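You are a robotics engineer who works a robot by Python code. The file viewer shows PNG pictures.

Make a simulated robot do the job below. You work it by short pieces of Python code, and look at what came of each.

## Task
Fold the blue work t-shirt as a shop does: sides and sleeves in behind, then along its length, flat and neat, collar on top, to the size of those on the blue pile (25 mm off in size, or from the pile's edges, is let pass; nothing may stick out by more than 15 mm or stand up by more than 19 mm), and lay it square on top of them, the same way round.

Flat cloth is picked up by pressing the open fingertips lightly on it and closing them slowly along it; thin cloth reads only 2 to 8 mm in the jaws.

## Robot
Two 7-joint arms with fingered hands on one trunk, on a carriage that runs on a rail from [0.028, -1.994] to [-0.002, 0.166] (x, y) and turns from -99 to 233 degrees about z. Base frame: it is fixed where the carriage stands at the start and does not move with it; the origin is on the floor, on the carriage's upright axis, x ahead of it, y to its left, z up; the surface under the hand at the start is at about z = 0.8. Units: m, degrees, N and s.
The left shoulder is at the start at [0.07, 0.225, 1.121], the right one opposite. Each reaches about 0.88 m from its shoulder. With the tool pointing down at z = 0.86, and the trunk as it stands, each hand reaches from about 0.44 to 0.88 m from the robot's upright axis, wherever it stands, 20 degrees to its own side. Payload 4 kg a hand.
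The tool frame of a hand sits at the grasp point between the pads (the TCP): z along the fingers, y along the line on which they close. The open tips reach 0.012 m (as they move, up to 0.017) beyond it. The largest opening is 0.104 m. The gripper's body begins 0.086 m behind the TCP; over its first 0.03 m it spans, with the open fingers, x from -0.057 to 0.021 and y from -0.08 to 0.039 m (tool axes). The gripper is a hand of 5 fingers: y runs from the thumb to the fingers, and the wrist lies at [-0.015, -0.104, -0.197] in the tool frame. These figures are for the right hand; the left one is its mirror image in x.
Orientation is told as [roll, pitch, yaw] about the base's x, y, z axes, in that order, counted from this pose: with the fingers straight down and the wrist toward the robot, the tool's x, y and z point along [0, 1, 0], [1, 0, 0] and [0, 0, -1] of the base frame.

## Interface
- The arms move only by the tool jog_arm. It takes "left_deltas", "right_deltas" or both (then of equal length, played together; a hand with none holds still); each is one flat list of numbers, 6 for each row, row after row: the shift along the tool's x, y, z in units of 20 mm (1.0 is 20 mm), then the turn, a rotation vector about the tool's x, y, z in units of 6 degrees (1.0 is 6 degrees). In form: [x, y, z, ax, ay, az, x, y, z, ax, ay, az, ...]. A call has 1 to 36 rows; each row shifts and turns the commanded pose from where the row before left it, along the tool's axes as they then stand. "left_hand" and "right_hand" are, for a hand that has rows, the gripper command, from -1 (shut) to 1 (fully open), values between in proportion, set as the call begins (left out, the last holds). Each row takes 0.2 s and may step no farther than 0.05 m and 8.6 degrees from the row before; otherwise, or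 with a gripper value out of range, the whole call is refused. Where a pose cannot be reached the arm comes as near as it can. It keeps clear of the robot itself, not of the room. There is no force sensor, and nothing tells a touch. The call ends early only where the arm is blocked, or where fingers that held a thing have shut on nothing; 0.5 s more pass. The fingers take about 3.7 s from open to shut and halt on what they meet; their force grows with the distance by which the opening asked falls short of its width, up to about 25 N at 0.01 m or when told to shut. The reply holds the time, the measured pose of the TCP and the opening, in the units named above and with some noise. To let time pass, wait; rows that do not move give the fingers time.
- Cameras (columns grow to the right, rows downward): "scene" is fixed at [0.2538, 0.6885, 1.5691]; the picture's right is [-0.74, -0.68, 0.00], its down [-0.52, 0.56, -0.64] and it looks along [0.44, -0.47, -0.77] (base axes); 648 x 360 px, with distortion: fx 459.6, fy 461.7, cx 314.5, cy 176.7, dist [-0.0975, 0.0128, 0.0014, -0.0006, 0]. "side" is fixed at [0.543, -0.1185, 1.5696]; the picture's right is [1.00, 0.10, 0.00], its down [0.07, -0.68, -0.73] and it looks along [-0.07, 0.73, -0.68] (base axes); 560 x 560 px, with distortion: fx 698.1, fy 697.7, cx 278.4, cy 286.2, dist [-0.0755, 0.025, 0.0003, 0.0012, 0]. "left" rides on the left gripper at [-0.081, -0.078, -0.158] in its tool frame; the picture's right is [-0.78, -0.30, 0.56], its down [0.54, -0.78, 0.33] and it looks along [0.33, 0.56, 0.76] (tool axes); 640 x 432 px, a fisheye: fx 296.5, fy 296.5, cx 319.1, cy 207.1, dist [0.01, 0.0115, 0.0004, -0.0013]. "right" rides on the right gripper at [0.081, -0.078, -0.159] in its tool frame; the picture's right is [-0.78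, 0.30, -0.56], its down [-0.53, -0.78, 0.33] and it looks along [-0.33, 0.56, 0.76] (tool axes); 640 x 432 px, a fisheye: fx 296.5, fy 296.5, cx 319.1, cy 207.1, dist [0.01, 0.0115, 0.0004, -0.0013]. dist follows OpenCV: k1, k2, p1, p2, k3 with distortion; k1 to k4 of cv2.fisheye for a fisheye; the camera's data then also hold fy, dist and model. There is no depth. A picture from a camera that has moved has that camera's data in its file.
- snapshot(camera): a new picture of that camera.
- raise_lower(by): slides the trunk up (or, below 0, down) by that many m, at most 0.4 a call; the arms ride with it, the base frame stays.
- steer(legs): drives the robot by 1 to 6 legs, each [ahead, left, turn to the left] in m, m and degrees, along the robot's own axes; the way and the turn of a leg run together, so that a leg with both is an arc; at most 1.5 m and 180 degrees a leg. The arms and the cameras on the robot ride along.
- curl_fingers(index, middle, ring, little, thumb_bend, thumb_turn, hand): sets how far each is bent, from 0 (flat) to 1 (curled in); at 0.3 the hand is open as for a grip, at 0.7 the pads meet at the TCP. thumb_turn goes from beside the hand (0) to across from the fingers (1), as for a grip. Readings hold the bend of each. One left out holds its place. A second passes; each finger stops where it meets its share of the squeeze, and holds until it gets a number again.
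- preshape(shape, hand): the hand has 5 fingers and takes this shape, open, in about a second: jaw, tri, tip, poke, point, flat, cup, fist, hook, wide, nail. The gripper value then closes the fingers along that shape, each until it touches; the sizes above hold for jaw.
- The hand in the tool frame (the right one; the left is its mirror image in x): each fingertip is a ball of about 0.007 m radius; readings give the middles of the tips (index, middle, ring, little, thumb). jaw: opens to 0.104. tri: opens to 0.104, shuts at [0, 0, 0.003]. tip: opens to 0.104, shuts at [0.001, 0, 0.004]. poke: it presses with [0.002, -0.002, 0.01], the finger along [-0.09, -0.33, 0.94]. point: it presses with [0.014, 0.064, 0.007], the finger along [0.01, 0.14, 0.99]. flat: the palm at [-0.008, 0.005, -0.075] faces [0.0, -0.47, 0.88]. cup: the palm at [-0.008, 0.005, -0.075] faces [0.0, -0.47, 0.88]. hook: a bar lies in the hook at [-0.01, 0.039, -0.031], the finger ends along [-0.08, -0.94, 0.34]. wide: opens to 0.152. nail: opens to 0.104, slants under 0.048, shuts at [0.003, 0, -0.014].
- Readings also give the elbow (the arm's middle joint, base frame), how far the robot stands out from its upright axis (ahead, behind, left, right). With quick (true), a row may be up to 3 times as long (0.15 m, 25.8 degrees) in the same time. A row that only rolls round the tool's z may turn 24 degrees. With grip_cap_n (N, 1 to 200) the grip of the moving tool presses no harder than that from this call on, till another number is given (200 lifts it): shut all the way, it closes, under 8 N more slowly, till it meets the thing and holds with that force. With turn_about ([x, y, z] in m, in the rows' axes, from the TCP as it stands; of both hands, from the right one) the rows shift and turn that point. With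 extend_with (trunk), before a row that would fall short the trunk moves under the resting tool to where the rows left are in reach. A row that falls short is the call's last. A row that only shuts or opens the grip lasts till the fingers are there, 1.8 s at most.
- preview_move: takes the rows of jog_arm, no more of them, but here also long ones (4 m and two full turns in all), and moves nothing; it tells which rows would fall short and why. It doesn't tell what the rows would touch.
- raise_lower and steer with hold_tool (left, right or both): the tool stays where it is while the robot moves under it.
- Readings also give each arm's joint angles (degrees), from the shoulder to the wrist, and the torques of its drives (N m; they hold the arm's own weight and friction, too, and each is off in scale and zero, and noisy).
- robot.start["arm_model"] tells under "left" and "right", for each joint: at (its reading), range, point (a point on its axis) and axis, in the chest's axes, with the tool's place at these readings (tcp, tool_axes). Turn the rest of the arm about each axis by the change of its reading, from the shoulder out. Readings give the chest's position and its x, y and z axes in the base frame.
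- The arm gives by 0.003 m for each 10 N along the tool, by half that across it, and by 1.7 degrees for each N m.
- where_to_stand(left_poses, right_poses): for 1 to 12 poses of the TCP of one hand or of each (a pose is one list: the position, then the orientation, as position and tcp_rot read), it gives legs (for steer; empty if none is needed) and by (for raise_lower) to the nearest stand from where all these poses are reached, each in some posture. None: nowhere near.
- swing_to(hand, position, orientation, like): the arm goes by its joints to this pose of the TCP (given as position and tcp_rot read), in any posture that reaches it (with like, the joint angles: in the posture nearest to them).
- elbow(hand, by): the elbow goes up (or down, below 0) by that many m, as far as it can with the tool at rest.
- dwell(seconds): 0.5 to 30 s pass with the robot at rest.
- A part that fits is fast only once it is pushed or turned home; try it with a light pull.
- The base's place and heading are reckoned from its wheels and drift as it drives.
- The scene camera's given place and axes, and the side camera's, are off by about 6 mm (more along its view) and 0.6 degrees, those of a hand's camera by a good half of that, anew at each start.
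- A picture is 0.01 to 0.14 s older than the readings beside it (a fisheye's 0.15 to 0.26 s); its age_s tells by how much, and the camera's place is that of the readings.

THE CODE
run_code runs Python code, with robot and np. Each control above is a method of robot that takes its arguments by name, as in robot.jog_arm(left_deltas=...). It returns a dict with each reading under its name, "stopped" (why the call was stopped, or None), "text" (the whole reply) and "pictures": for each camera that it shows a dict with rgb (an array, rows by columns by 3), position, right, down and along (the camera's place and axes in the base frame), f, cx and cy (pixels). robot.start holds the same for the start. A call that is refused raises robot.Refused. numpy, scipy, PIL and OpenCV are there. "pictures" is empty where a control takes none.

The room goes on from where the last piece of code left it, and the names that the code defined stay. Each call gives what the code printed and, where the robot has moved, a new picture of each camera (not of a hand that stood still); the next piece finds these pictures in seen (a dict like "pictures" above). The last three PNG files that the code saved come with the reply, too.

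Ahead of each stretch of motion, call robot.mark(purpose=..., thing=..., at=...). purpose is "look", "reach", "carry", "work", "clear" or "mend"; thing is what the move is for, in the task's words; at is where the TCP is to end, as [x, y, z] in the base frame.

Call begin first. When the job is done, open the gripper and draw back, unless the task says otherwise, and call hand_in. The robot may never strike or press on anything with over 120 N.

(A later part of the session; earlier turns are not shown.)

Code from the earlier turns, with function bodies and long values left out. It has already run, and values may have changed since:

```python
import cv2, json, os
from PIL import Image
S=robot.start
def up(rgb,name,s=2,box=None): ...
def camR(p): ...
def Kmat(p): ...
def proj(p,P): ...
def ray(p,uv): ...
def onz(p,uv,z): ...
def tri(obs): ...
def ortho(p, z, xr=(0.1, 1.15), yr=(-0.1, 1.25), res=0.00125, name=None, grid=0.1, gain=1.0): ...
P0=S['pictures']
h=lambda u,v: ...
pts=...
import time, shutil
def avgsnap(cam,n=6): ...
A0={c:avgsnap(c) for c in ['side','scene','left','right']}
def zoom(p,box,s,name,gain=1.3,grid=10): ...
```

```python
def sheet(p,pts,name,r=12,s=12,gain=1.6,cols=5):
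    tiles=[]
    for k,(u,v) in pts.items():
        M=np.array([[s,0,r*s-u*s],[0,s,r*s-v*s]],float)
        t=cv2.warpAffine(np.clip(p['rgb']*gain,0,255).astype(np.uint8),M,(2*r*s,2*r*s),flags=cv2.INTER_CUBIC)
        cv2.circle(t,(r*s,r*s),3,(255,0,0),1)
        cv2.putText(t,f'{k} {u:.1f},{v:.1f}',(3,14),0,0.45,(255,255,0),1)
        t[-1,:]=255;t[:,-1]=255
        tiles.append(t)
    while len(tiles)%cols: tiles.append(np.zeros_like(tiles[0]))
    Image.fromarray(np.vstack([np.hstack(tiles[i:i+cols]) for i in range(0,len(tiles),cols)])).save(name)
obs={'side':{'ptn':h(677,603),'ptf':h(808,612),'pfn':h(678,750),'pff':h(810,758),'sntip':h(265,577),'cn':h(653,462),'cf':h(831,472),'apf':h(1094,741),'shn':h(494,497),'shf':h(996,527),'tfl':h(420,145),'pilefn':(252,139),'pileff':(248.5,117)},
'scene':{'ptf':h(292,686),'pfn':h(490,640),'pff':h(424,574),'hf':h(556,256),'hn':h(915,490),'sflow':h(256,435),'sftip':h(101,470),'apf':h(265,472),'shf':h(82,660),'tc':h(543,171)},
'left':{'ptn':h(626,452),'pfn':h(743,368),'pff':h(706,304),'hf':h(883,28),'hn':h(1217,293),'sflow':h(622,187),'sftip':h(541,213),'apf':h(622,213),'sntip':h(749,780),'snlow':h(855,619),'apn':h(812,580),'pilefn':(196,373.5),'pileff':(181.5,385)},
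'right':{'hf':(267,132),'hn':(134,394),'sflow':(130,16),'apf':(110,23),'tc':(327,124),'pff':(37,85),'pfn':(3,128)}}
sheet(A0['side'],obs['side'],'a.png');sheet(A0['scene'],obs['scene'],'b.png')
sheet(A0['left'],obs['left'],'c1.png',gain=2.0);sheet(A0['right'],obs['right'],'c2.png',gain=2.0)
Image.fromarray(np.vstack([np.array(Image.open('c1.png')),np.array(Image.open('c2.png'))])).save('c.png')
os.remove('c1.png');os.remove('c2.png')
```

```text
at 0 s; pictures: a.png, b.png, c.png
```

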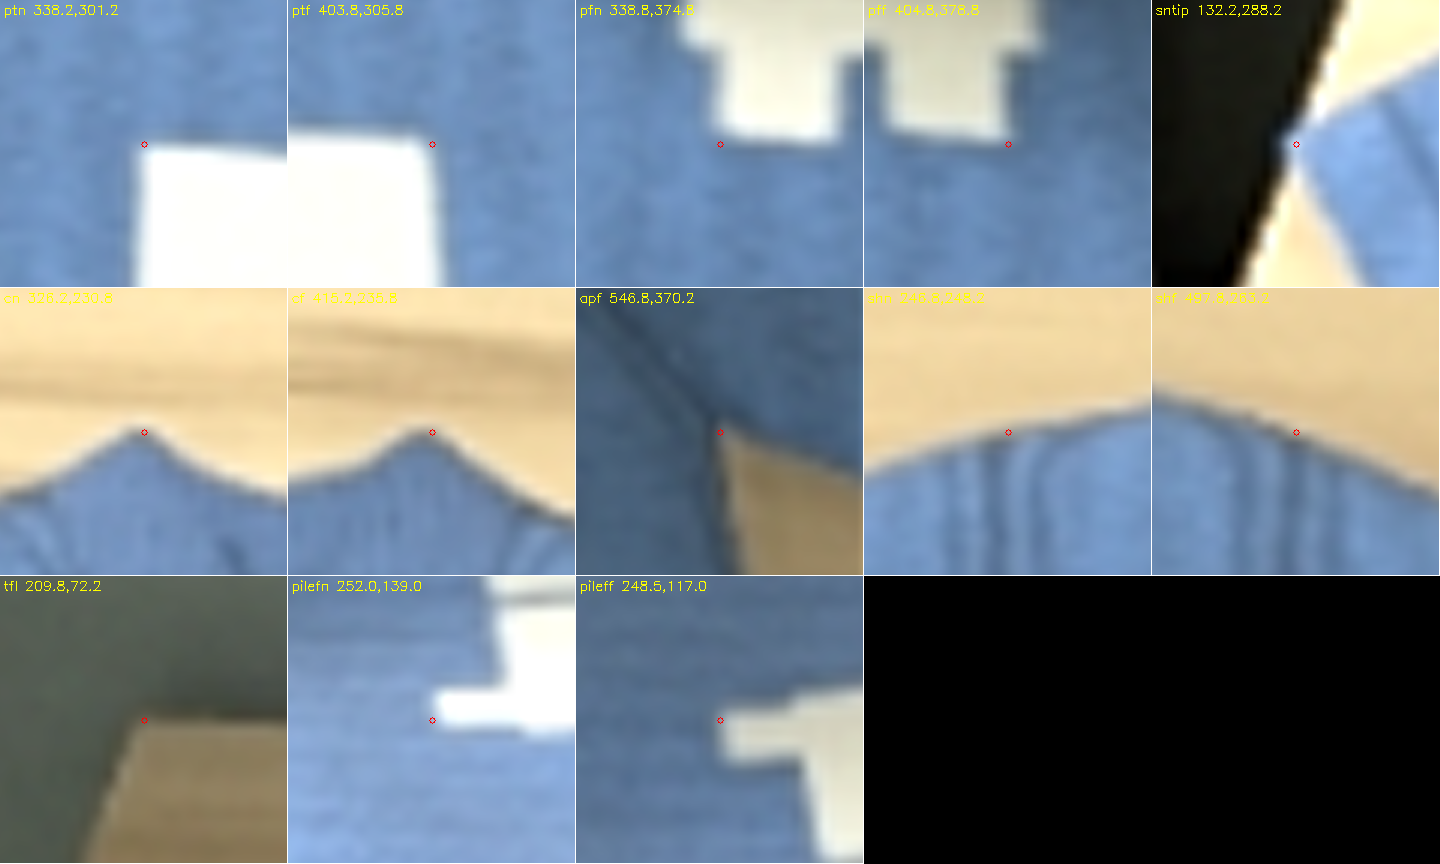

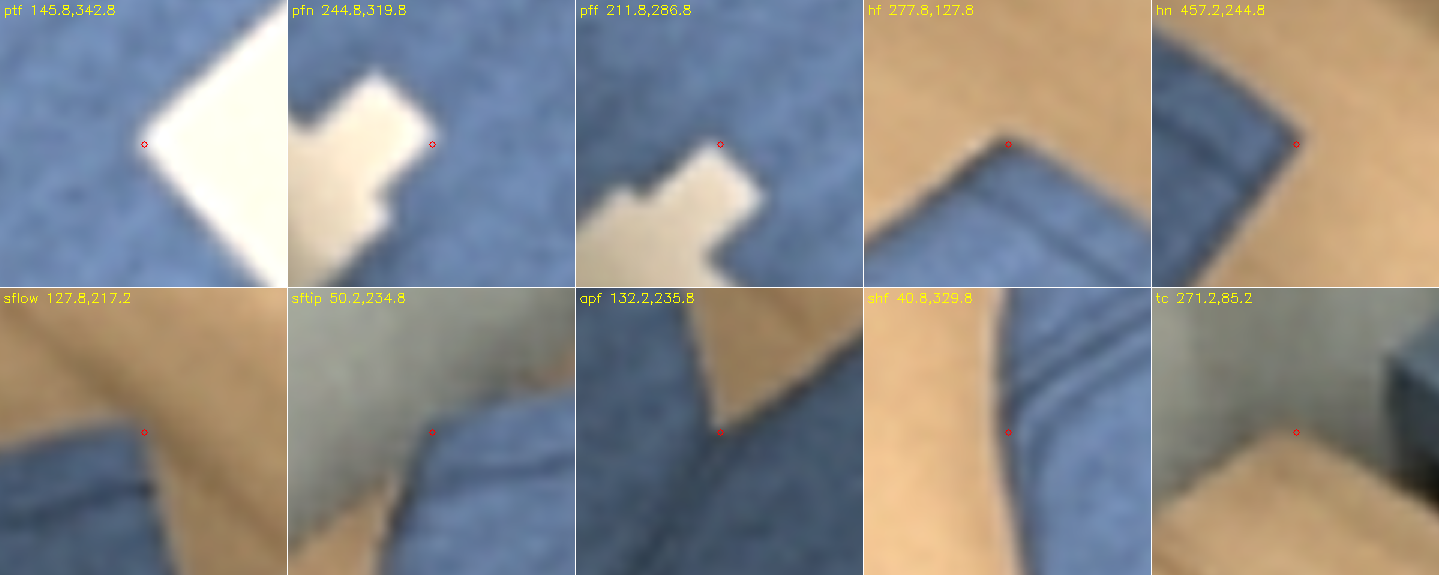

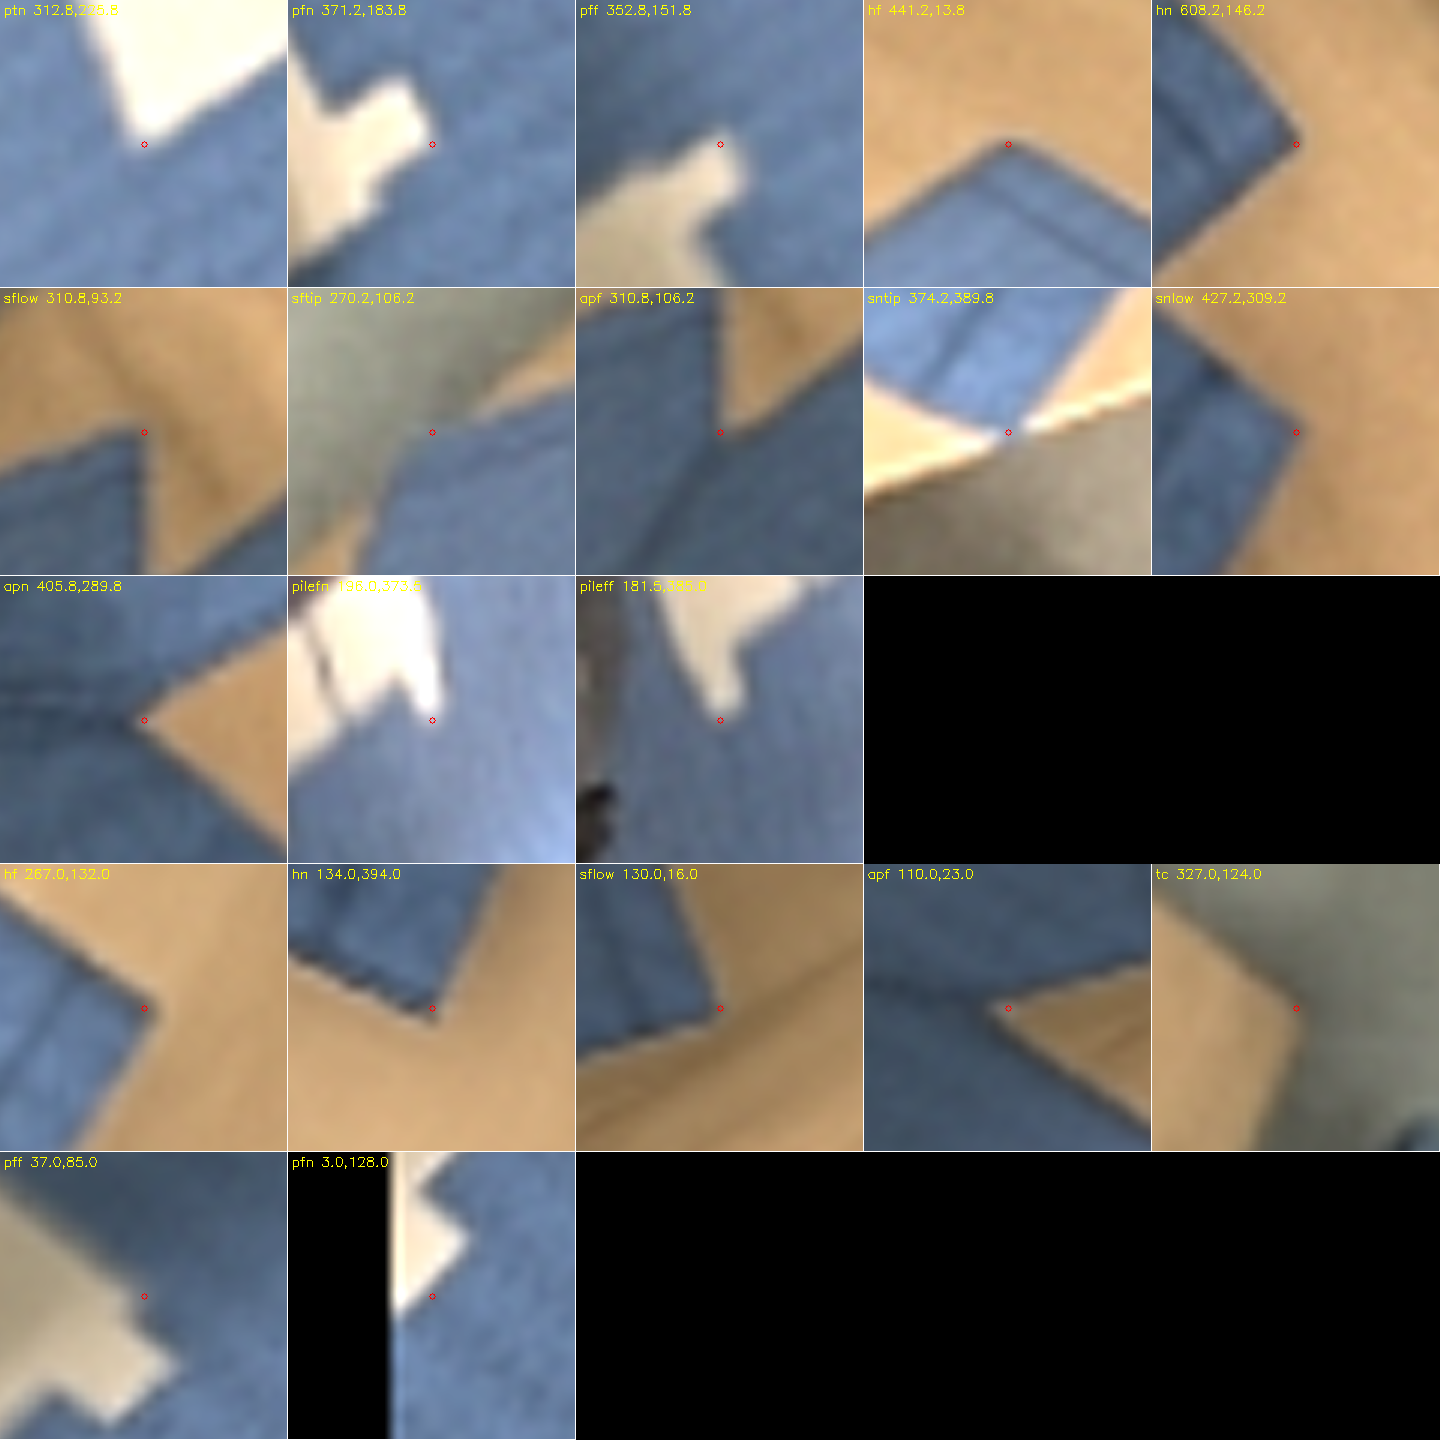

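```python
from scipy.optimize import least_squares
from scipy.spatial.transform import Rotation as Ro
def adj(c,k,dx,dy): u,v=obs[c][k]; obs[c][k]=(u+dx/12,v+dy/12)
for a in [('side','ptn',-3,0),('side','ptf',-3,-6),('side','pfn',-3,-8),('side','pff',0,-2),('side','sntip',-12,-3),('side','cn',-4,-6),('side','cf',-6,-6),('side','apf',0,-8),('side','shn',-14,0),('side','tfl',-6,0),
 ('scene','ptf',-6,-4),('scene','pfn',6,-10),('scene','pff',-8,-6),('scene','hf',-2,-10),('scene','hn',10,-8),('scene','sflow',-8,-14),('scene','sftip',-2,-12),('scene','apf',0,4),('scene','shf',-4,-18),('scene','tc',-10,-10),
 ('left','ptn',-4,8),('left','pfn',4,0),('left','pff',4,-12),('left','hf',0,-4),('left','hn',6,-6),('left','sflow',-2,-10),('left','sftip',-22,4),('left','apf',2,18),('left','sntip',4,12),('left','snlow',10,-4),('left','apn',-8,0),
 ('right','hf',16,0),('right','hn',2,16),('right','sflow',2,8),('right','apf',-18,0),('right','tc',8,4),('right','pff',34,68),('right','pfn',36,-56)]: adj(*a)
del obs['left']['sftip']
def corr(p,d):
    q=dict(p); R=camR(p); Rn=Ro.from_rotvec(d[3:6]).as_matrix()@R
    q['position']=p['position']+R.T@d[:3]; q['right'],q['down'],q['along']=Rn; return q
cams=['side','scene','left','right']
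names=sorted({k for c in cams for k in obs[c]})
init={}
for k in names:
    c=[c for c in cams if k in obs[c]][0]; init[k]=onz(A0[c],obs[c][k],0.835 if k.startswith('pile') else 0.8)[0]
def unpack(x):
    D={c:x[6*i:6*i+6] for i,c in enumerate(cams)}; zc=x[24]; zp=x[25]
    Pn={k:np.r_[x[26+2*i:28+2*i], zp if k.startswith('pile') else (zc-0.003 if k in('tc','tfl') else zc)] for i,k in enumerate(names)}
    return D,zc,zp,Pn
def res(x):
    D,zc,zp,Pn=unpack(x); r=[]
    for c in cams:
        q=corr(A0[c],D[c])
        for k,uv in obs[c].items(): r+=list((proj(q,Pn[k])[0]-uv)/0.5)
        s=1 if c in('side','scene') else 0.55
        r+=list(D[c][:3]/(np.array([.0035,.0035,.006])*s))+list(D[c][3:]/(np.radians(0.4)*s))
    return np.array(r)
x0=np.r_[np.zeros(24),0.8,0.835,np.concatenate([init[k][:2] for k in names])]
sol=least_squares(res,x0,x_scale=0.01); D,zc,zp,Pn=unpack(sol.x)
cov=np.linalg.inv(sol.jac.T@sol.jac)
print('cost',2*sol.cost,len(sol.fun)-len(x0),'zc',zc,np.sqrt(cov[24,24]),'zp',zp,np.sqrt(cov[25,25]))
for c in cams: print(c,(D[c][:3]*1000).round(1),np.degrees(D[c][3:]).round(2))
for k in names: print(k,Pn[k].round(4))
CD=D
def cc(name,p): return corr(p,CD[name])

# ---- kinematics
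AM=S['arm_model']
R0=np.array([[0,1,0],[1,0,0],[0,0,-1.]]).T
def Rof(rpy): return Ro.from_euler('xyz',rpy,degrees=True).as_matrix()@R0
def rpyof(R): return Ro.from_matrix(R@R0.T).as_euler('xyz',degrees=True)
def rod(a,t):
    K=np.array([[0,-a[2],a[1]],[a[2],0,-a[0]],[-a[1],a[0],0]]); return np.eye(3)+np.sin(t)*K+(1-np.cos(t))*K@K
def fk(hand,q,full=False):
    m=AM[hand]; R=np.eye(3); t=np.zeros(3); pts=[];axs=[]
    for i in range(7):
        a=np.array(m['axis'][i]);a/=np.linalg.norm(a);p=np.array(m['point'][i])
        pts.append(R@p+t); axs.append(R@a)
        Ri=rod(a,np.radians(q[i]-m['at'][i])); t=R@(p-Ri@p)+t; R=R@Ri
    P=R@np.array(m['tcp'])+t; RT=R@np.array(m['tool_axes']).T
    return (P,RT,np.array(pts),np.array(axs)) if full else (P,RT)
for hand in ['left','right']:
    q=np.array(AM[hand]['at'])
    ds=[]
    for e in [2,10,15,20,25,30,40,60,90,120,144]:
        q[3]=e; P,RT,pts,axs=fk(hand,q,True); ds.append(round(np.linalg.norm(pts[5]-pts[1]),4))
    print(hand,ds,RT.T@(pts[5]-P))
```

```text
cost 190.84028674205678 42 zc 0.8022425425432963 0.0038376180852070264 zp 0.828048040792407 0.005976316253489294
side [6.1 1.4 7.4] [-0.09 -0.03  0.35]
scene [-4.2 -8.9 -2. ] [-0.16 -0.19 -0.4 ]
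left [-1.5  0.5  0.5] [ 0.15 -0.33 -0.03]
right [-1.1  4.5 -2. ] [-0.27 -0.27  0.31]
apf [0.8692 0.5666 0.8022]
apn [0.3664 0.5576 0.8022]
cf [0.6923 0.8548 0.8022]
cn [0.5374 0.8518 0.8022]
hf [0.8716 0.1488 0.8022]
hn [0.3725 0.1409 0.8022]
pff [0.6641 0.5288 0.8022]
pfn [0.5747 0.5279 0.8022]
pileff [0.3568 1.1839 0.828 ]
pilefn [0.3747 1.0996 0.828 ]
ptf [0.6674 0.6764 0.8022]
ptn [0.5657 0.6746 0.8022]
sflow [0.9183 0.548  0.8022]
sftip [1.0024 0.6832 0.8022]
shf [0.8281 0.7951 0.8022]
shn [0.4042 0.7879 0.8022]
snlow [0.3214 0.537  0.8022]
sntip [0.2348 0.6705 0.8022]
tc [1.0058 0.044  0.7992]
tfl [0.225  1.4413 0.7992]
left [np.float64(0.6605), np.float64(0.6609), np.float64(0.6595), np.float64(0.6569), np.float64(0.653), np.float64(0.6478), np.float64(0.6339), np.float64(0.5916), np.float64(0.4952), np.float64(0.3651), np.float64(0.2428)] [ 0.01501618 -0.10444984 -0.19722535]
right [np.float64(0.6606), np.float64(0.6609), np.float64(0.6595), np.float64(0.6569), np.float64(0.653), np.float64(0.6479), np.float64(0.6339), np.float64(0.5917), np.float64(0.4952), np.float64(0.3651), np.float64(0.2428)] [-0.01499206 -0.10439849 -0.19730906]
at 0 s; pictures: none, as the robot has not moved
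```

```python
for c in cams:
    q=corr(A0[c],D[c]); print(c,{k:tuple((proj(q,Pn[k])[0]-uv).round(1)) for k,uv in obs[c].items()})
ortho(cc('right',A0['right']),0.802,xr=(0.2,1.05),yr=(0.0,0.9),res=0.001,name='a.png',gain=1.5)
r=robot.preview_move(left_deltas=[0,5,5,0,0,0]); print(r['text']); print(r.keys())
```

```text
side {'ptn': (np.float64(0.1), np.float64(0.3)), 'ptf': (np.float64(-0.1), np.float64(0.3)), 'pfn': (np.float64(1.9), np.float64(-0.0)), 'pff': (np.float64(-0.8), np.float64(0.0)), 'sntip': (np.float64(-0.5), np.float64(-0.1)), 'cn': (np.float64(-0.0), np.float64(0.0)), 'cf': (np.float64(-0.0), np.float64(0.0)), 'apf': (np.float64(-0.4), np.float64(-0.3)), 'shn': (np.float64(-0.0), np.float64(0.0)), 'shf': (np.float64(-0.2), np.float64(-0.0)), 'tfl': (np.float64(-0.0), np.float64(0.0)), 'pilefn': (np.float64(-0.1), np.float64(-0.5)), 'pileff': (np.float64(0.2), np.float64(0.2))}
scene {'ptf': (np.float64(-0.2), np.float64(0.1)), 'pfn': (np.float64(-0.9), np.float64(-1.3)), 'pff': (np.float64(0.4), np.float64(0.5)), 'hf': (np.float64(0.3), np.float64(0.5)), 'hn': (np.float64(0.6), np.float64(-0.3)), 'sflow': (np.float64(-0.3), np.float64(0.7)), 'sftip': (np.float64(0.0), np.float64(-0.0)), 'apf': (np.float64(0.1), np.float64(-0.2)), 'shf': (np.float64(-0.1), np.float64(-0.2)), 'tc': (np.float64(0.1), np.float64(0.2))}
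left {'ptn': (np.float64(-0.1), np.float64(0.3)), 'pfn': (np.float64(-0.8), np.float64(-1.1)), 'pff': (np.float64(-0.1), np.float64(0.6)), 'hf': (np.float64(-0.1), np.float64(0.1)), 'hn': (np.float64(1.0), np.float64(0.1)), 'sflow': (np.float64(0.5), np.float64(0.9)), 'apf': (np.float64(-0.1), np.float64(-0.2)), 'sntip': (np.float64(-0.2), np.float64(-0.5)), 'snlow': (np.float64(0.0), np.float64(-0.0)), 'apn': (np.float64(0.0), np.float64(-0.0)), 'pilefn': (np.float64(0.5), np.float64(-0.2)), 'pileff': (np.float64(-0.1), np.float64(0.3))}
right {'hf': (np.float64(0.3), np.float64(-0.3)), 'hn': (np.float64(-0.4), np.float64(-1.1)), 'sflow': (np.float64(1.1), np.float64(0.1)), 'apf': (np.float64(0.4), np.float64(-0.4)), 'tc': (np.float64(0.2), np.float64(-0.2)), 'pff': (np.float64(1.5), np.float64(-1.0)), 'pfn': (np.float64(-3.0), np.float64(3.2))}
every row is in reach
left fingertips at the last pose, as now bent (base frame): [[0.498, 0.518, 1.001], [0.499, 0.535, 1.0], [0.5, 0.552, 1.004], [0.497, 0.567, 1.023], [0.381, 0.524, 1.002]]
dict_keys(['stopped', 'text', 'every row is in reach', 'left fingertips at the last pose, as now bent (base frame)', 'pictures'])
at 0 s; pictures: scene, side, a.png
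```

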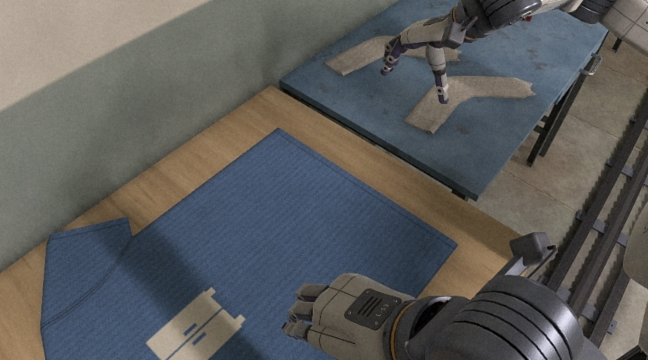

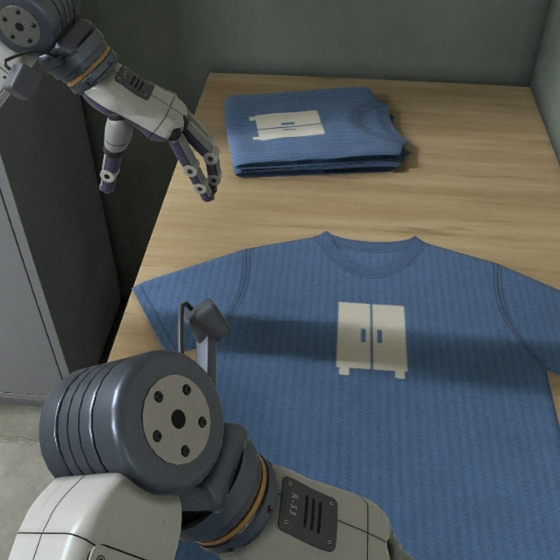

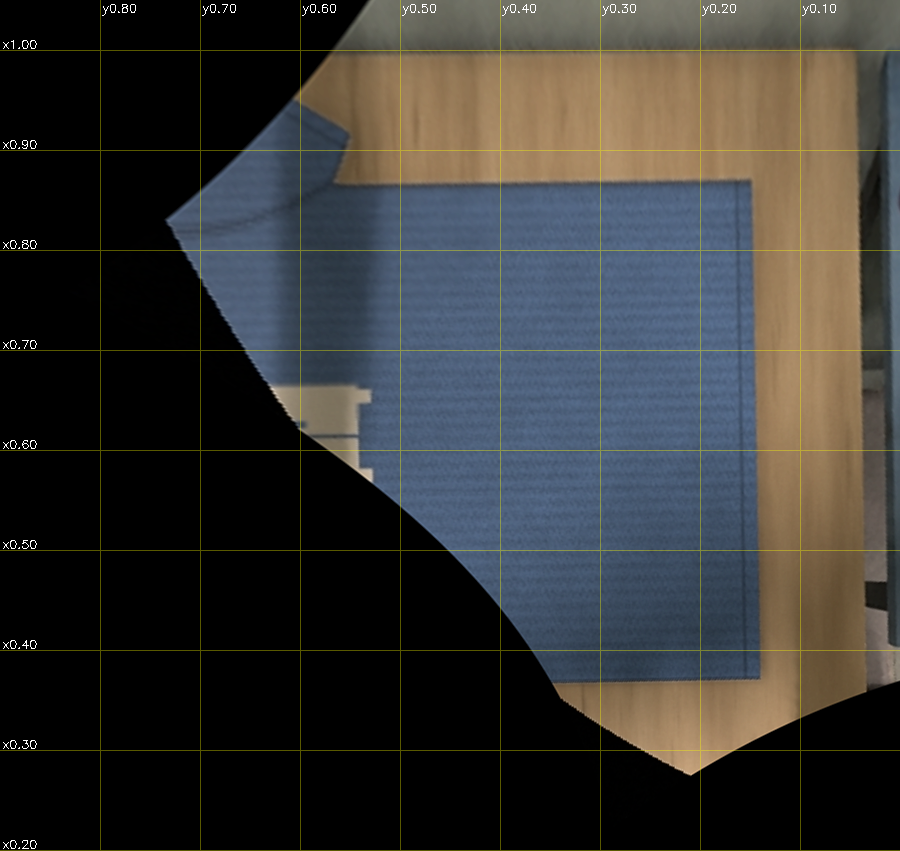

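```python
del obs['right']['pfn']; obs['right']['pff']=(39.8,90.7)
sol=least_squares(res,x0,x_scale=0.01,loss='soft_l1'); D,zc,zp,Pn=unpack(sol.x); CD=D
cov=np.linalg.inv(sol.jac.T@sol.jac)
print('cost',2*sol.cost,'zc',zc,np.sqrt(cov[24,24]),'zp',zp,np.sqrt(cov[25,25]))
for c in cams: print(c,(D[c][:3]*1000).round(1),np.degrees(D[c][3:]).round(2))
print({k:Pn[k][:2].round(4).tolist() for k in names})
sd=cc('side',A0['side'])
for nm,uv,z in [('bot near edge L',(243,177),0.802),('bot near edge R',(392,170.5),0.802),('top near L',(236,166),0.824),('top near R',(398,154.5),0.826),('top far L',(230,95),0.828),('top far R',(366,86.5),0.828),('fold far',(224,102),0.824),('fold near',(232.5,162),0.824),('ctip n',(408,141),0.832),('ctip f',(389,104),0.832),('ctip n low',(410,152.5),0.816),('ctip f low',(394,116),0.816)]:
    print(nm,onz(sd,uv,z)[0].round(4))

ST={'r':S}
def upd(r):
    if 'left_position' in r: ST['r']=r
    return r
def pose(hand,r=None):
    r=r or ST['r']; return np.array(r[hand+'_position'],float),Rof(r[hand+'_tcp_rot'])
CMD={hd:pose(hd) for hd in('left','right')}
def sync(hands=('left','right')):
    for hd in hands: CMD[hd]=pose(hd)
def rows_from(start,poses):
    P,R=start; out=[]
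    for Q,Rn in poses:
        out+=list(R.T@(Q-P)/0.02)+list(np.degrees(Ro.from_matrix(R.T@Rn).as_rotvec())/6); P,R=Q,Rn
    return [float(round(v,5)) for v in out]
def slerp(Ra,Rb,t): return Ra@Ro.from_rotvec(Ro.from_matrix(Ra.T@Rb).as_rotvec()*t).as_matrix()
def ease(n,a=0.25):
    t=(np.arange(n)+0.5)/n; v=np.minimum(1,np.minimum(t/a,(1-t)/a)+0.12) if a else np.ones(n); return np.cumsum(v)/v.sum()
def line(a,b,n,e=0.25):
    return [(a[0]+(b[0]-a[0])*t,slerp(a[1],b[1],t)) for t in ease(n,e)]
def bez(a,ctrl,b,n,e=0.25,rot=(0,1)):
    pts=[a[0]]+[np.array(c,float) for c in ctrl]+[b[0]]
    tt=np.linspace(0,1,200); Q=np.array(pts)[None].repeat(200,0)
    while Q.shape[1]>1: Q=Q[:,:-1]*(1-tt[:,None,None])+Q[:,1:]*tt[:,None,None]
    Q=Q[:,0]; s=np.r_[0,np.cumsum(np.linalg.norm(np.diff(Q,axis=0),axis=1))]; s/=s[-1]
    return [(np.array([np.interp(t,s,Q[:,i]) for i in range(3)]),slerp(a[1],b[1],np.clip((t-rot[0])/(rot[1]-rot[0]),0,1))) for t in ease(n,e)]
def PR(p,rpy=(0,0,0)): return (np.array(p,float),Rof(rpy))
def gv(w): return float(np.clip(-1+2*w/0.104,-1,1))
def show(r,hands=('left','right')):
    print('t',r.get('time'),'stopped',r['stopped'],'base',r.get('robot x, y, heading'),'chest',r.get('chest position'))
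    for hd in hands:
        P,R=pose(hd,r); print(' ',hd,P,r[hd+'_tcp_rot'],'err mm',((P-CMD[hd][0])*1000).round(1),'w',r[hd+'_grip_width'],'elbow',r[hd+'_elbow'],'q',r[hd+'_joint angles'])
LOG=[]
def go(left=None,right=None,lw=None,rw=None,quiet=False,**kw):
    a={}
    if left is not None: a['left_deltas']=rows_from(CMD['left'],left)
    if right is not None: a['right_deltas']=rows_from(CMD['right'],right)
    if lw is not None: a['left_hand']=gv(lw)
    if rw is not None: a['right_hand']=gv(rw)
    r=upd(robot.jog_arm(**a,**kw)); LOG.append(r)
    if left is not None: CMD['left']=left[-1]
    if right is not None: CMD['right']=right[-1]
    if not quiet or r['stopped']: show(r,[hd for hd,v in(('left',left),('right',right)) if v is not None])
    return r
def prev(left=None,right=None,**kw):
    a={}
    if left is not None: a['left_deltas']=rows_from(CMD['left'],left)
    if right is not None: a['right_deltas']=rows_from(CMD['right'],right)
    t=robot.preview_move(**a,**kw)['text']; return '\n'.join(l for l in t.split('\n') if 'fingertips' not in l)
o=np.array([0.002,-0.164,0])
for x,pt in [(0.43,0),(0.40,0),(0.37,0),(0.43,-30),(0.40,-30),(0.37,-30)]:
    print('R',x,pt,prev(right=[PR(o+[0.482,0.18,0.82]),PR(o+[0.65,0.18,1.08]),PR(o+[x,0.18,0.83],(0,pt,0))]))
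for x,pt in [(0.62,0),(0.65,0),(0.68,0),(0.62,20)]:
    print('L',x,pt,prev(left=[PR(o+[0.476,0.785,0.82]),PR(o+[0.62,0.785,1.08],(0,-15,0)),PR(o+[0.35,0.785,0.83],(0,-30,0)),PR(o+[x,0.785,0.82],(0,pt,0))]))
```

```text
cost 24.496070281017303 zc 0.801998740007195 0.004189537824231622 zp 0.8268302623220883 0.006589530783154013
side [ 2.6 -0.6  2.3] [ 0.05 -0.18  0.36]
scene [ 0.2 -9.8 -1.3] [-0.14  0.03 -0.52]
left [0.1 0.7 0.3] [ 0.08 -0.26  0.03]
right [-0.3  0.6  0. ] [ 0.04 -0.31  0.14]
{'apf': [0.8712, 0.5652], 'apn': [0.3664, 0.5565], 'cf': [0.6931, 0.8541], 'cn': [0.5375, 0.8509], 'hf': [0.8732, 0.1473], 'hn': [0.3738, 0.1412], 'pff': [0.6656, 0.5276], 'pfn': [0.5719, 0.5266], 'pileff': [0.3567, 1.1842], 'pilefn': [0.3746, 1.1], 'ptf': [0.6679, 0.6753], 'ptn': [0.5656, 0.6736], 'sflow': [0.9211, 0.5462], 'sftip': [1.0047, 0.6824], 'shf': [0.8295, 0.7944], 'shn': [0.4037, 0.7868], 'snlow': [0.3214, 0.5358], 'sntip': [0.2342, 0.6691], 'tc': [1.007, 0.0422], 'tfl': [0.2259, 1.4389]}
bot near edge L [0.3699 0.9986 0.802 ]
bot near edge R [0.6574 1.0535 0.802 ]
top near L [0.3565 1.002  0.824 ]
top near R [0.6668 1.0749 0.826 ]
top far L [0.3031 1.2752 0.828 ]
top far R [0.6022 1.35   0.828 ]
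fold far [0.2936 1.2495 0.824 ]
fold near [0.3477 1.0151 0.824 ]
ctip n [0.6873 1.118  0.832 ]
ctip f [0.6521 1.2668 0.832 ]
ctip n low [0.6927 1.1013 0.816 ]
ctip f low [0.6641 1.2446 0.816 ]
R 0.43 0 every row is in reach
R 0.4 0 every row is in reach
R 0.37 0 every row is in reach
R 0.43 -30 every row is in reach
R 0.4 -30 every row is in reach
R 0.37 -30 every row is in reach
L 0.62 0 every row is in reach
L 0.65 0 every row is in reach
L 0.68 0 every row is in reach
L 0.62 20 left hand would fall short: row 4 (row 4: the arm is stretched; short by 0.006 m and 1.0 degrees; no clear posture reaches the last pose from here; it does with the tool turned by [28.0, 0.0, -10.0] degrees about the base axes; with extend_with the robot looks for a place from which the rows are in reach)
at 0 s; pictures: scene, side
```

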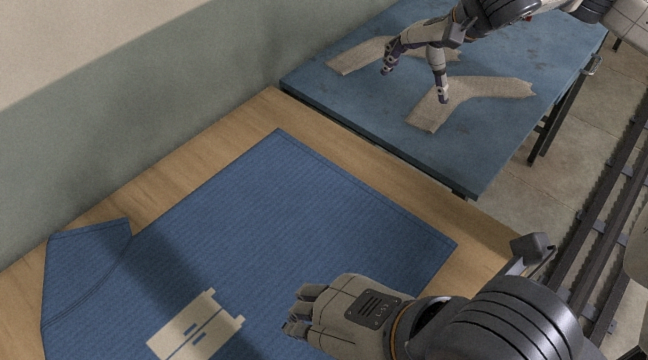

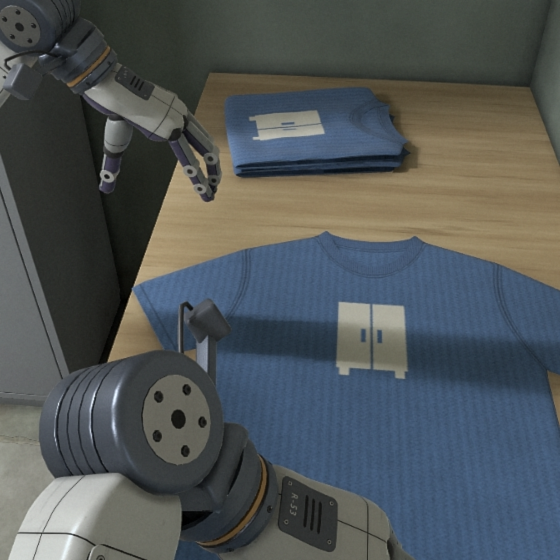

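```python
def cl(y): return 0.6235+(0.6153-0.6235)*(y-0.144)/(0.8525-0.144)
gL=np.array([cl(0.783)-0.142,0.783]); gR=np.array([cl(0.195)-0.142,0.195])
robot.mark(purpose='reach',thing='blue work t-shirt, near fold line at shoulder and hem',at=[*gL,0.816])
r=upd(robot.steer(legs=[[0,0.164,0]])); sync(); show(r)
L=bez(CMD['left'],[[gL[0],gL[1],1.0]],PR([*gL,0.85]),11)
Rr=bez(CMD['right'],[[gR[0],gR[1],1.0]],PR([*gR,0.85]),11)
print(prev(L,Rr))
r=go(L,Rr,0.06,0.06)
for hd in('left','right'): print(r[hd+'_fingertips'],r[hd+'_bend'],r[hd+'_joint torques'])
```

```text
t 2.0 stopped None base [-0.0059, 0.1606, 0.2] chest [-0.0027, 0.1621, 1.1208]
  left [0.3366 0.6867 1.1047] [0.1, 0.0, 0.1] err mm [0. 0. 0.] w 0.1037 elbow [0.008, 0.72, 1.073] q [-49.0, 73.8, 95.0, 112.9, 92.4, -98.5, 6.8]
  right [0.5506 0.2639 1.0766] [0.1, 0.0, 0.1] err mm [0. 0. 0.] w 0.1037 elbow [0.401, -0.057, 1.19] q [100.9, 2.5, -76.6, 85.1, -117.3, 98.7, -102.6]
every row is in reach
t 4.7 stopped None base [-0.0059, 0.1607, 0.2] chest [-0.0027, 0.163, 1.1208]
  left [0.4738 0.7839 0.8492] [0.0, 0.0, 0.1] err mm [-0.3  0.9 -0.8] w 0.0614 elbow [0.06, 0.728, 1.094] q [-47.1, 84.1, 39.3, 84.6, 94.6, -45.3, -13.0]
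  right [0.4812 0.1958 0.8499] [0.0, 0.0, 0.1] err mm [ 0.3  0.8 -0.1] w 0.0607 elbow [0.398, -0.137, 1.085] q [84.3, 16.2, -97.5, 112.6, -135.3, 89.3, -80.4]
[[-0.0061, 0.0367, 0.004], [0.0107, 0.0375, 0.0035], [0.0265, 0.0377, -0.0003], [0.0431, 0.0402, -0.0124], [-0.0004, -0.038, 0.0032]] [0.47, 0.47, 0.47, 0.47, 0.46, 1.0] [6.49, 11.94, 7.49, 0.39, -0.1, 0.61, 0.28]
[[0.0058, 0.0371, 0.0042], [-0.0114, 0.0376, 0.0037], [-0.027, 0.038, 0.0001], [-0.0415, 0.0395, -0.0122], [0.0003, -0.0377, 0.0036]] [0.47, 0.47, 0.47, 0.47, 0.46, 1.0] [17.31, -0.28, 6.38, -0.28, -0.68, 0.25, 0.01]
at 5 s; pictures: scene, right, left, side
```

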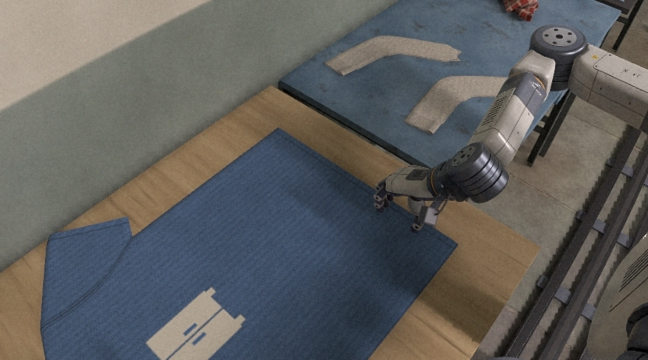

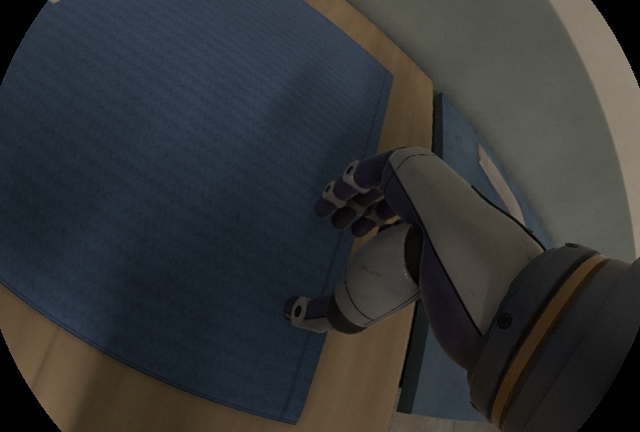

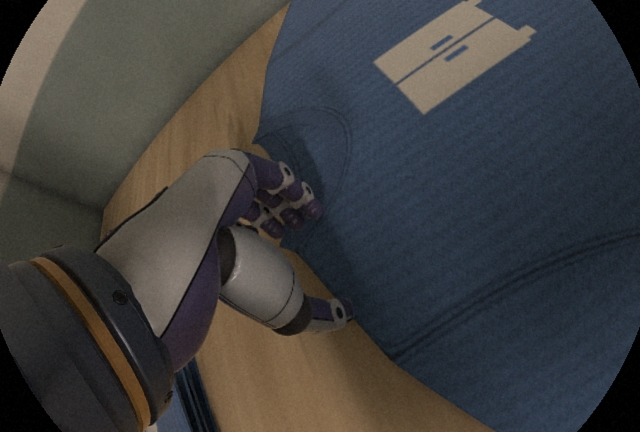

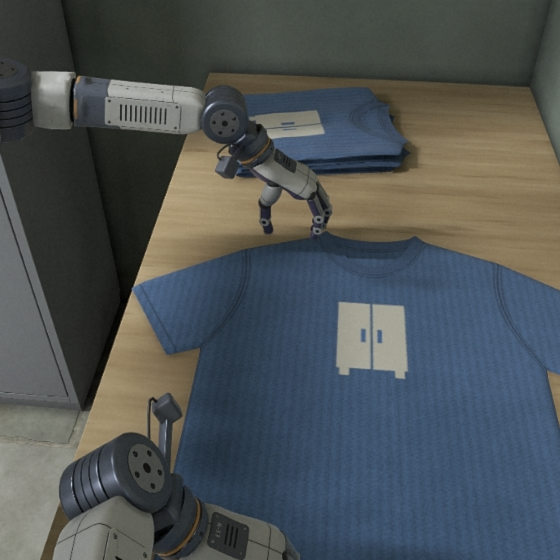

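```python
A1={c:avgsnap(c,4) for c in ['left','right','side']}
o1={'left':{k:tuple(proj(cc('left',A1['left']),Pn[k])[0]) for k in['ptn','ptf','pfn','shn','cf']},
    'right':{k:tuple(proj(cc('right',A1['right']),Pn[k])[0]) for k in['hn','hf','tc']},
    'side':{k:tuple(proj(cc('side',A1['side']),Pn[k])[0]) for k in['snlow','apn']}}
sheet(A1['left'],o1['left'],'a.png',gain=2.2);sheet(A1['right'],o1['right'],'b.png',gain=2.5);sheet(A1['side'],o1['side'],'c.png')
```

```text
at 5 s; pictures: a.png, b.png, c.png
```

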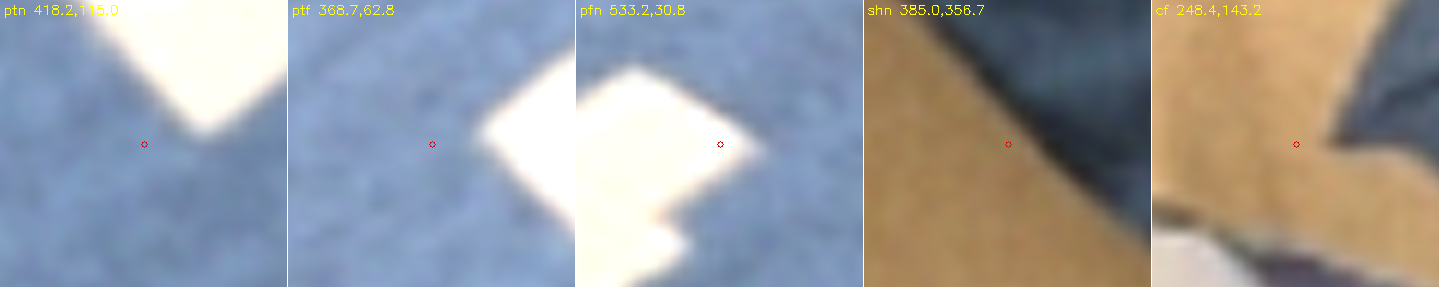

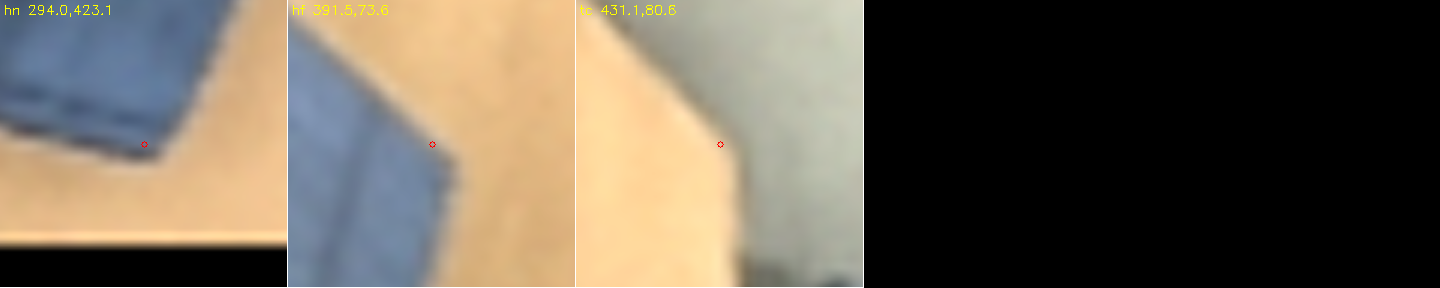

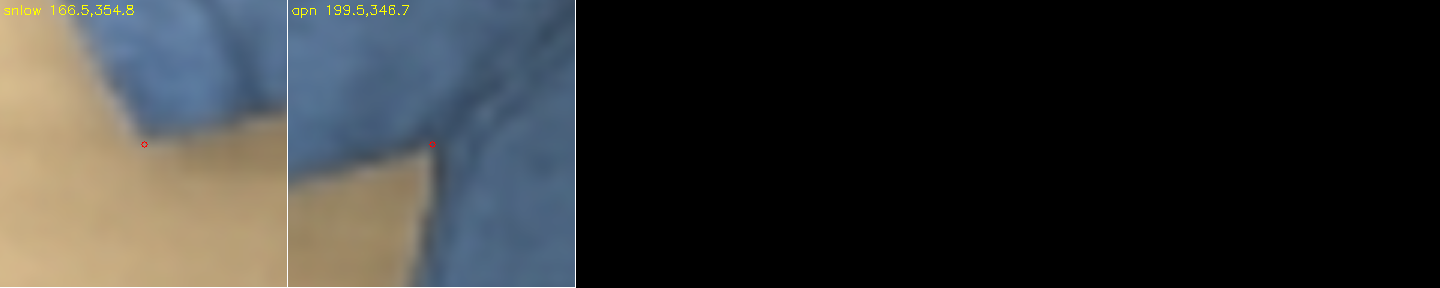

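```python
def adj1(c,k,dx,dy): u,v=o1[c][k]; o1[c][k]=(u+dx/12,v+dy/12)
for a in [('left','ptn',62,-4),('left','ptf',44,-10),('left','pfn',46,4),('left','cf',30,4),('right','hn',16,18),('right','hf',28,18),('right','tc',16,6),('side','snlow',-2,-2),('side','apn',0,-2)]: adj1(*a)
del o1['left']['shn']
def drifted(p,dr):
    q=dict(p); Rz=Ro.from_euler('z',dr[2]).as_matrix(); c=np.array([0,0.163,0])
    q['position']=Rz@(p['position']-c)+c+[dr[0],dr[1],0]
    for k in('right','down','along'): q[k]=Rz@p[k]
    return q
def res2(x):
    r=list(res(x[:-3])); D,zc,zp,Pn=unpack(x[:-3]); dr=x[-3:]
    for c in o1:
        q=corr(A1[c],D[c]); q=q if c=='side' else drifted(q,dr)
        for k,uv in o1[c].items(): r+=list((proj(q,Pn[k])[0]-uv)/0.5)
    r+=list(dr/np.array([0.002,0.003,0.003]))
    return np.array(r)
sol2=least_squares(res2,np.r_[sol.x,0,0,0],x_scale=0.01,loss='soft_l1'); D,zc,zp,Pn=unpack(sol2.x[:-3]); CD=D
cov=np.linalg.inv(sol2.jac.T@sol2.jac)
print('cost',2*sol2.cost,'zc',zc,np.sqrt(cov[24,24]),'zp',zp,'drift',sol2.x[-3:])
for c in cams: print(c,(D[c][:3]*1000).round(1),np.degrees(D[c][3:]).round(2))
print({k:Pn[k][:2].round(4).tolist() for k in names})
```

```text
cost 33.68160704843661 zc 0.8017210709216062 0.0024133838783344896 zp 0.8287322716494717 drift [ 0.0003824   0.00243908 -0.00044507]
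side [3.6 0.5 5.9] [0.04 0.02 0.35]
scene [ 0.2 -7.7  0.2] [-0.18 -0.07 -0.37]
left [-0.7  1.   0.1] [ 0.22 -0.49  0.05]
right [0.2 1.2 0. ] [ 0.13 -0.14  0.33]
{'apf': [0.867, 0.5646], 'apn': [0.3644, 0.5561], 'cf': [0.6884, 0.8524], 'cn': [0.5342, 0.8492], 'hf': [0.8703, 0.1471], 'hn': [0.3722, 0.1405], 'pff': [0.6625, 0.5271], 'pfn': [0.5692, 0.5261], 'pileff': [0.3538, 1.1777], 'pilefn': [0.3717, 1.0942], 'ptf': [0.6645, 0.6741], 'ptn': [0.5626, 0.6723], 'sflow': [0.9167, 0.5457], 'sftip': [0.9994, 0.6816], 'shf': [0.825, 0.7929], 'shn': [0.401, 0.7854], 'snlow': [0.3194, 0.5355], 'sntip': [0.2321, 0.6685], 'tc': [1.0038, 0.0434], 'tfl': [0.222, 1.4358]}
at 5 s; pictures: none, as the robot has not moved
```

```python
DR=np.array([0.0004,0.0024])
def cl(y): return 0.6213+(0.6113-0.6213)*(y-0.144)/(0.851-0.144)
gL=np.array([cl(0.776)-0.142,0.776])-DR; gR=np.array([cl(0.192)-0.142,0.192])-DR
def desc(hd,p,n,rpy=None):
    a=CMD[hd]; b=(np.array(p,float),a[1] if rpy is None else Rof(rpy)); t=1-(1-np.arange(1,n+1)/n)**2
    return [(a[0]+(b[0]-a[0])*np.array([min(1,s*1.3),min(1,s*1.3),s]),slerp(a[1],b[1],min(1,s*1.3))) for s in t]
def tips(r,hd):
    P,R=pose(hd,r); return (P+np.array(r[hd+'_fingertips'])@R.T).round(4)
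r=go(desc('left',[*gL,0.8115],5),desc('right',[*gR,0.8115],5))
for hd in('left','right'): print(r[hd+'_fingertips'],r[hd+'_bend'],r[hd+'_joint torques'])
```

```text
t 6.2 stopped None base [-0.0059, 0.1607, 0.2] chest [-0.0037, 0.1624, 1.121]
  left [0.4706 0.7737 0.8134] [0.1, -0.3, 0.1] err mm [0.6 0.1 1.9] w 0.0614 elbow [0.063, 0.728, 1.096] q [-48.7, 85.0, 33.4, 85.4, 95.3, -37.7, -12.0]
  right [0.4782 0.19   0.8134] [0.1, -0.2, 0.0] err mm [-0.   0.4  1.9] w 0.0609 elbow [0.395, -0.14, 1.066] q [81.1, 16.6, -101.1, 111.9, -140.0, 86.9, -78.6]
[[-0.0061, 0.0367, 0.004], [0.0107, 0.0375, 0.0035], [0.0265, 0.0377, -0.0003], [0.0431, 0.0402, -0.0124], [-0.0004, -0.038, 0.0032]] [0.47, 0.47, 0.47, 0.47, 0.46, 1.0] [4.64, 10.37, 5.24, 0.12, -0.2, 0.16, 0.21]
[[0.0058, 0.0371, 0.0042], [-0.0114, 0.0376, 0.0037], [-0.027, 0.038, 0.0001], [-0.0415, 0.0395, -0.0122], [0.0003, -0.0377, 0.0036]] [0.47, 0.47, 0.47, 0.47, 0.46, 1.0] [16.18, -0.39, 4.93, 1.13, -0.09, 0.21, -0.06]
at 6 s; pictures: scene, right, left, side
```

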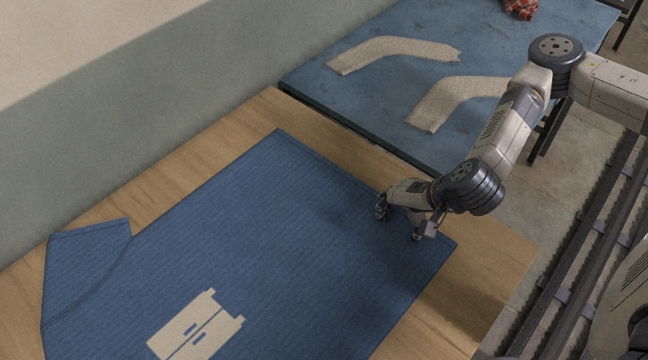

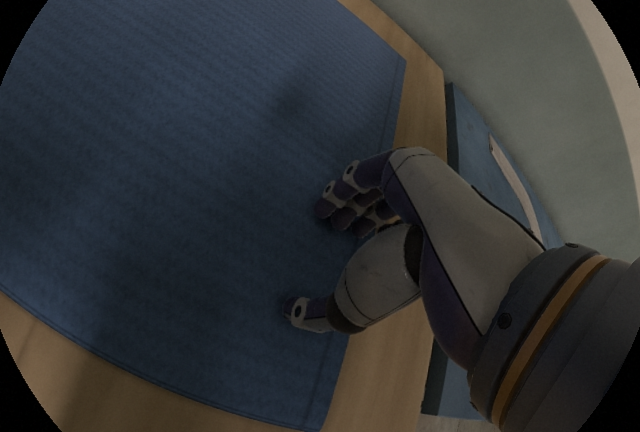

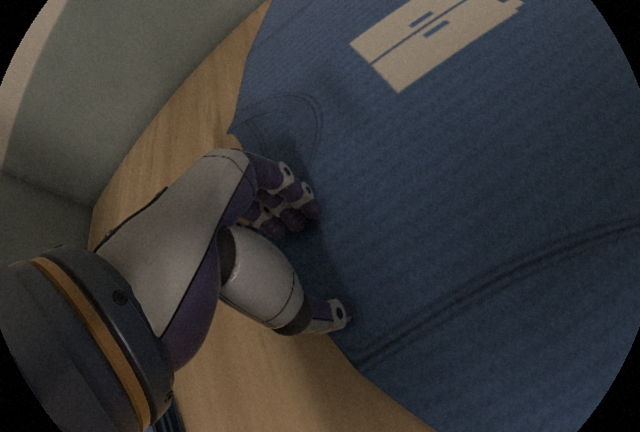

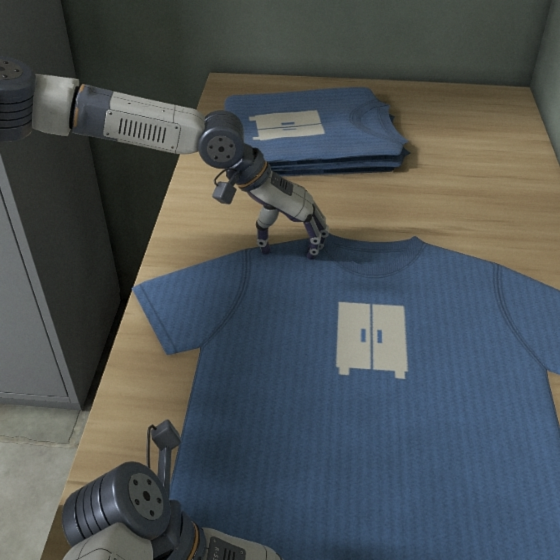

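```python
def hold(hd,n): return [CMD[hd]]*n
r=go(hold('left',2),hold('right',2),0,0)
for hd in('left','right'): print(r[hd+'_fingertips'],r[hd+'_bend'],r[hd+'_joint torques'])
def look(cs=('side','scene'),n=3):
    return {c:avgsnap(c,n) for c in cs}
B=look(('left','right','side'))
zoom(B['left'],(200,120,440,400),3.5,'a.png',2.2,0);zoom(B['right'],(220,120,460,400),3.5,'b.png',2.5,0);zoom(B['side'],(120,170,440,400),4,'c.png',1.4,0)
```

```text
t 9.7 stopped None base [-0.0059, 0.1607, 0.2] chest [-0.0038, 0.1625, 1.1208]
  left [0.4703 0.7737 0.8143] [0.0, -0.2, 0.1] err mm [0.3 0.1 2.8] w 0.0 elbow [0.063, 0.728, 1.096] q [-48.6, 84.9, 33.6, 85.4, 95.3, -38.0, -12.0]
  right [0.4778 0.1906 0.814 ] [0.2, -0.1, 0.1] err mm [-0.4  1.   2.5] w 0.0 elbow [0.395, -0.14, 1.066] q [81.1, 16.6, -101.0, 111.9, -139.9, 86.9, -78.6]
[[-0.0083, 0.0065, 0.0056], [0.0105, 0.0051, 0.0039], [0.0286, 0.0012, 0.0013], [0.0415, 0.0024, -0.0112], [0.0004, -0.011, 0.0039]] [0.67, 0.7, 0.71, 0.72, 0.7, 1.0] [4.52, 10.23, 4.99, -0.34, -0.23, 0.26, 0.16]
[[0.0064, 0.0047, 0.0041], [-0.0116, 0.0035, 0.0037], [-0.0286, 0.0, -0.0003], [-0.0414, 0.0016, -0.0129], [0.0008, -0.0117, 0.0037]] [0.7, 0.7, 0.72, 0.72, 0.68, 1.0] [15.21, 0.15, 4.57, -0.19, -0.17, 0.42, -0.09]
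at 10 s; pictures: scene, right, left, side, a.png, b.png, c.png
```

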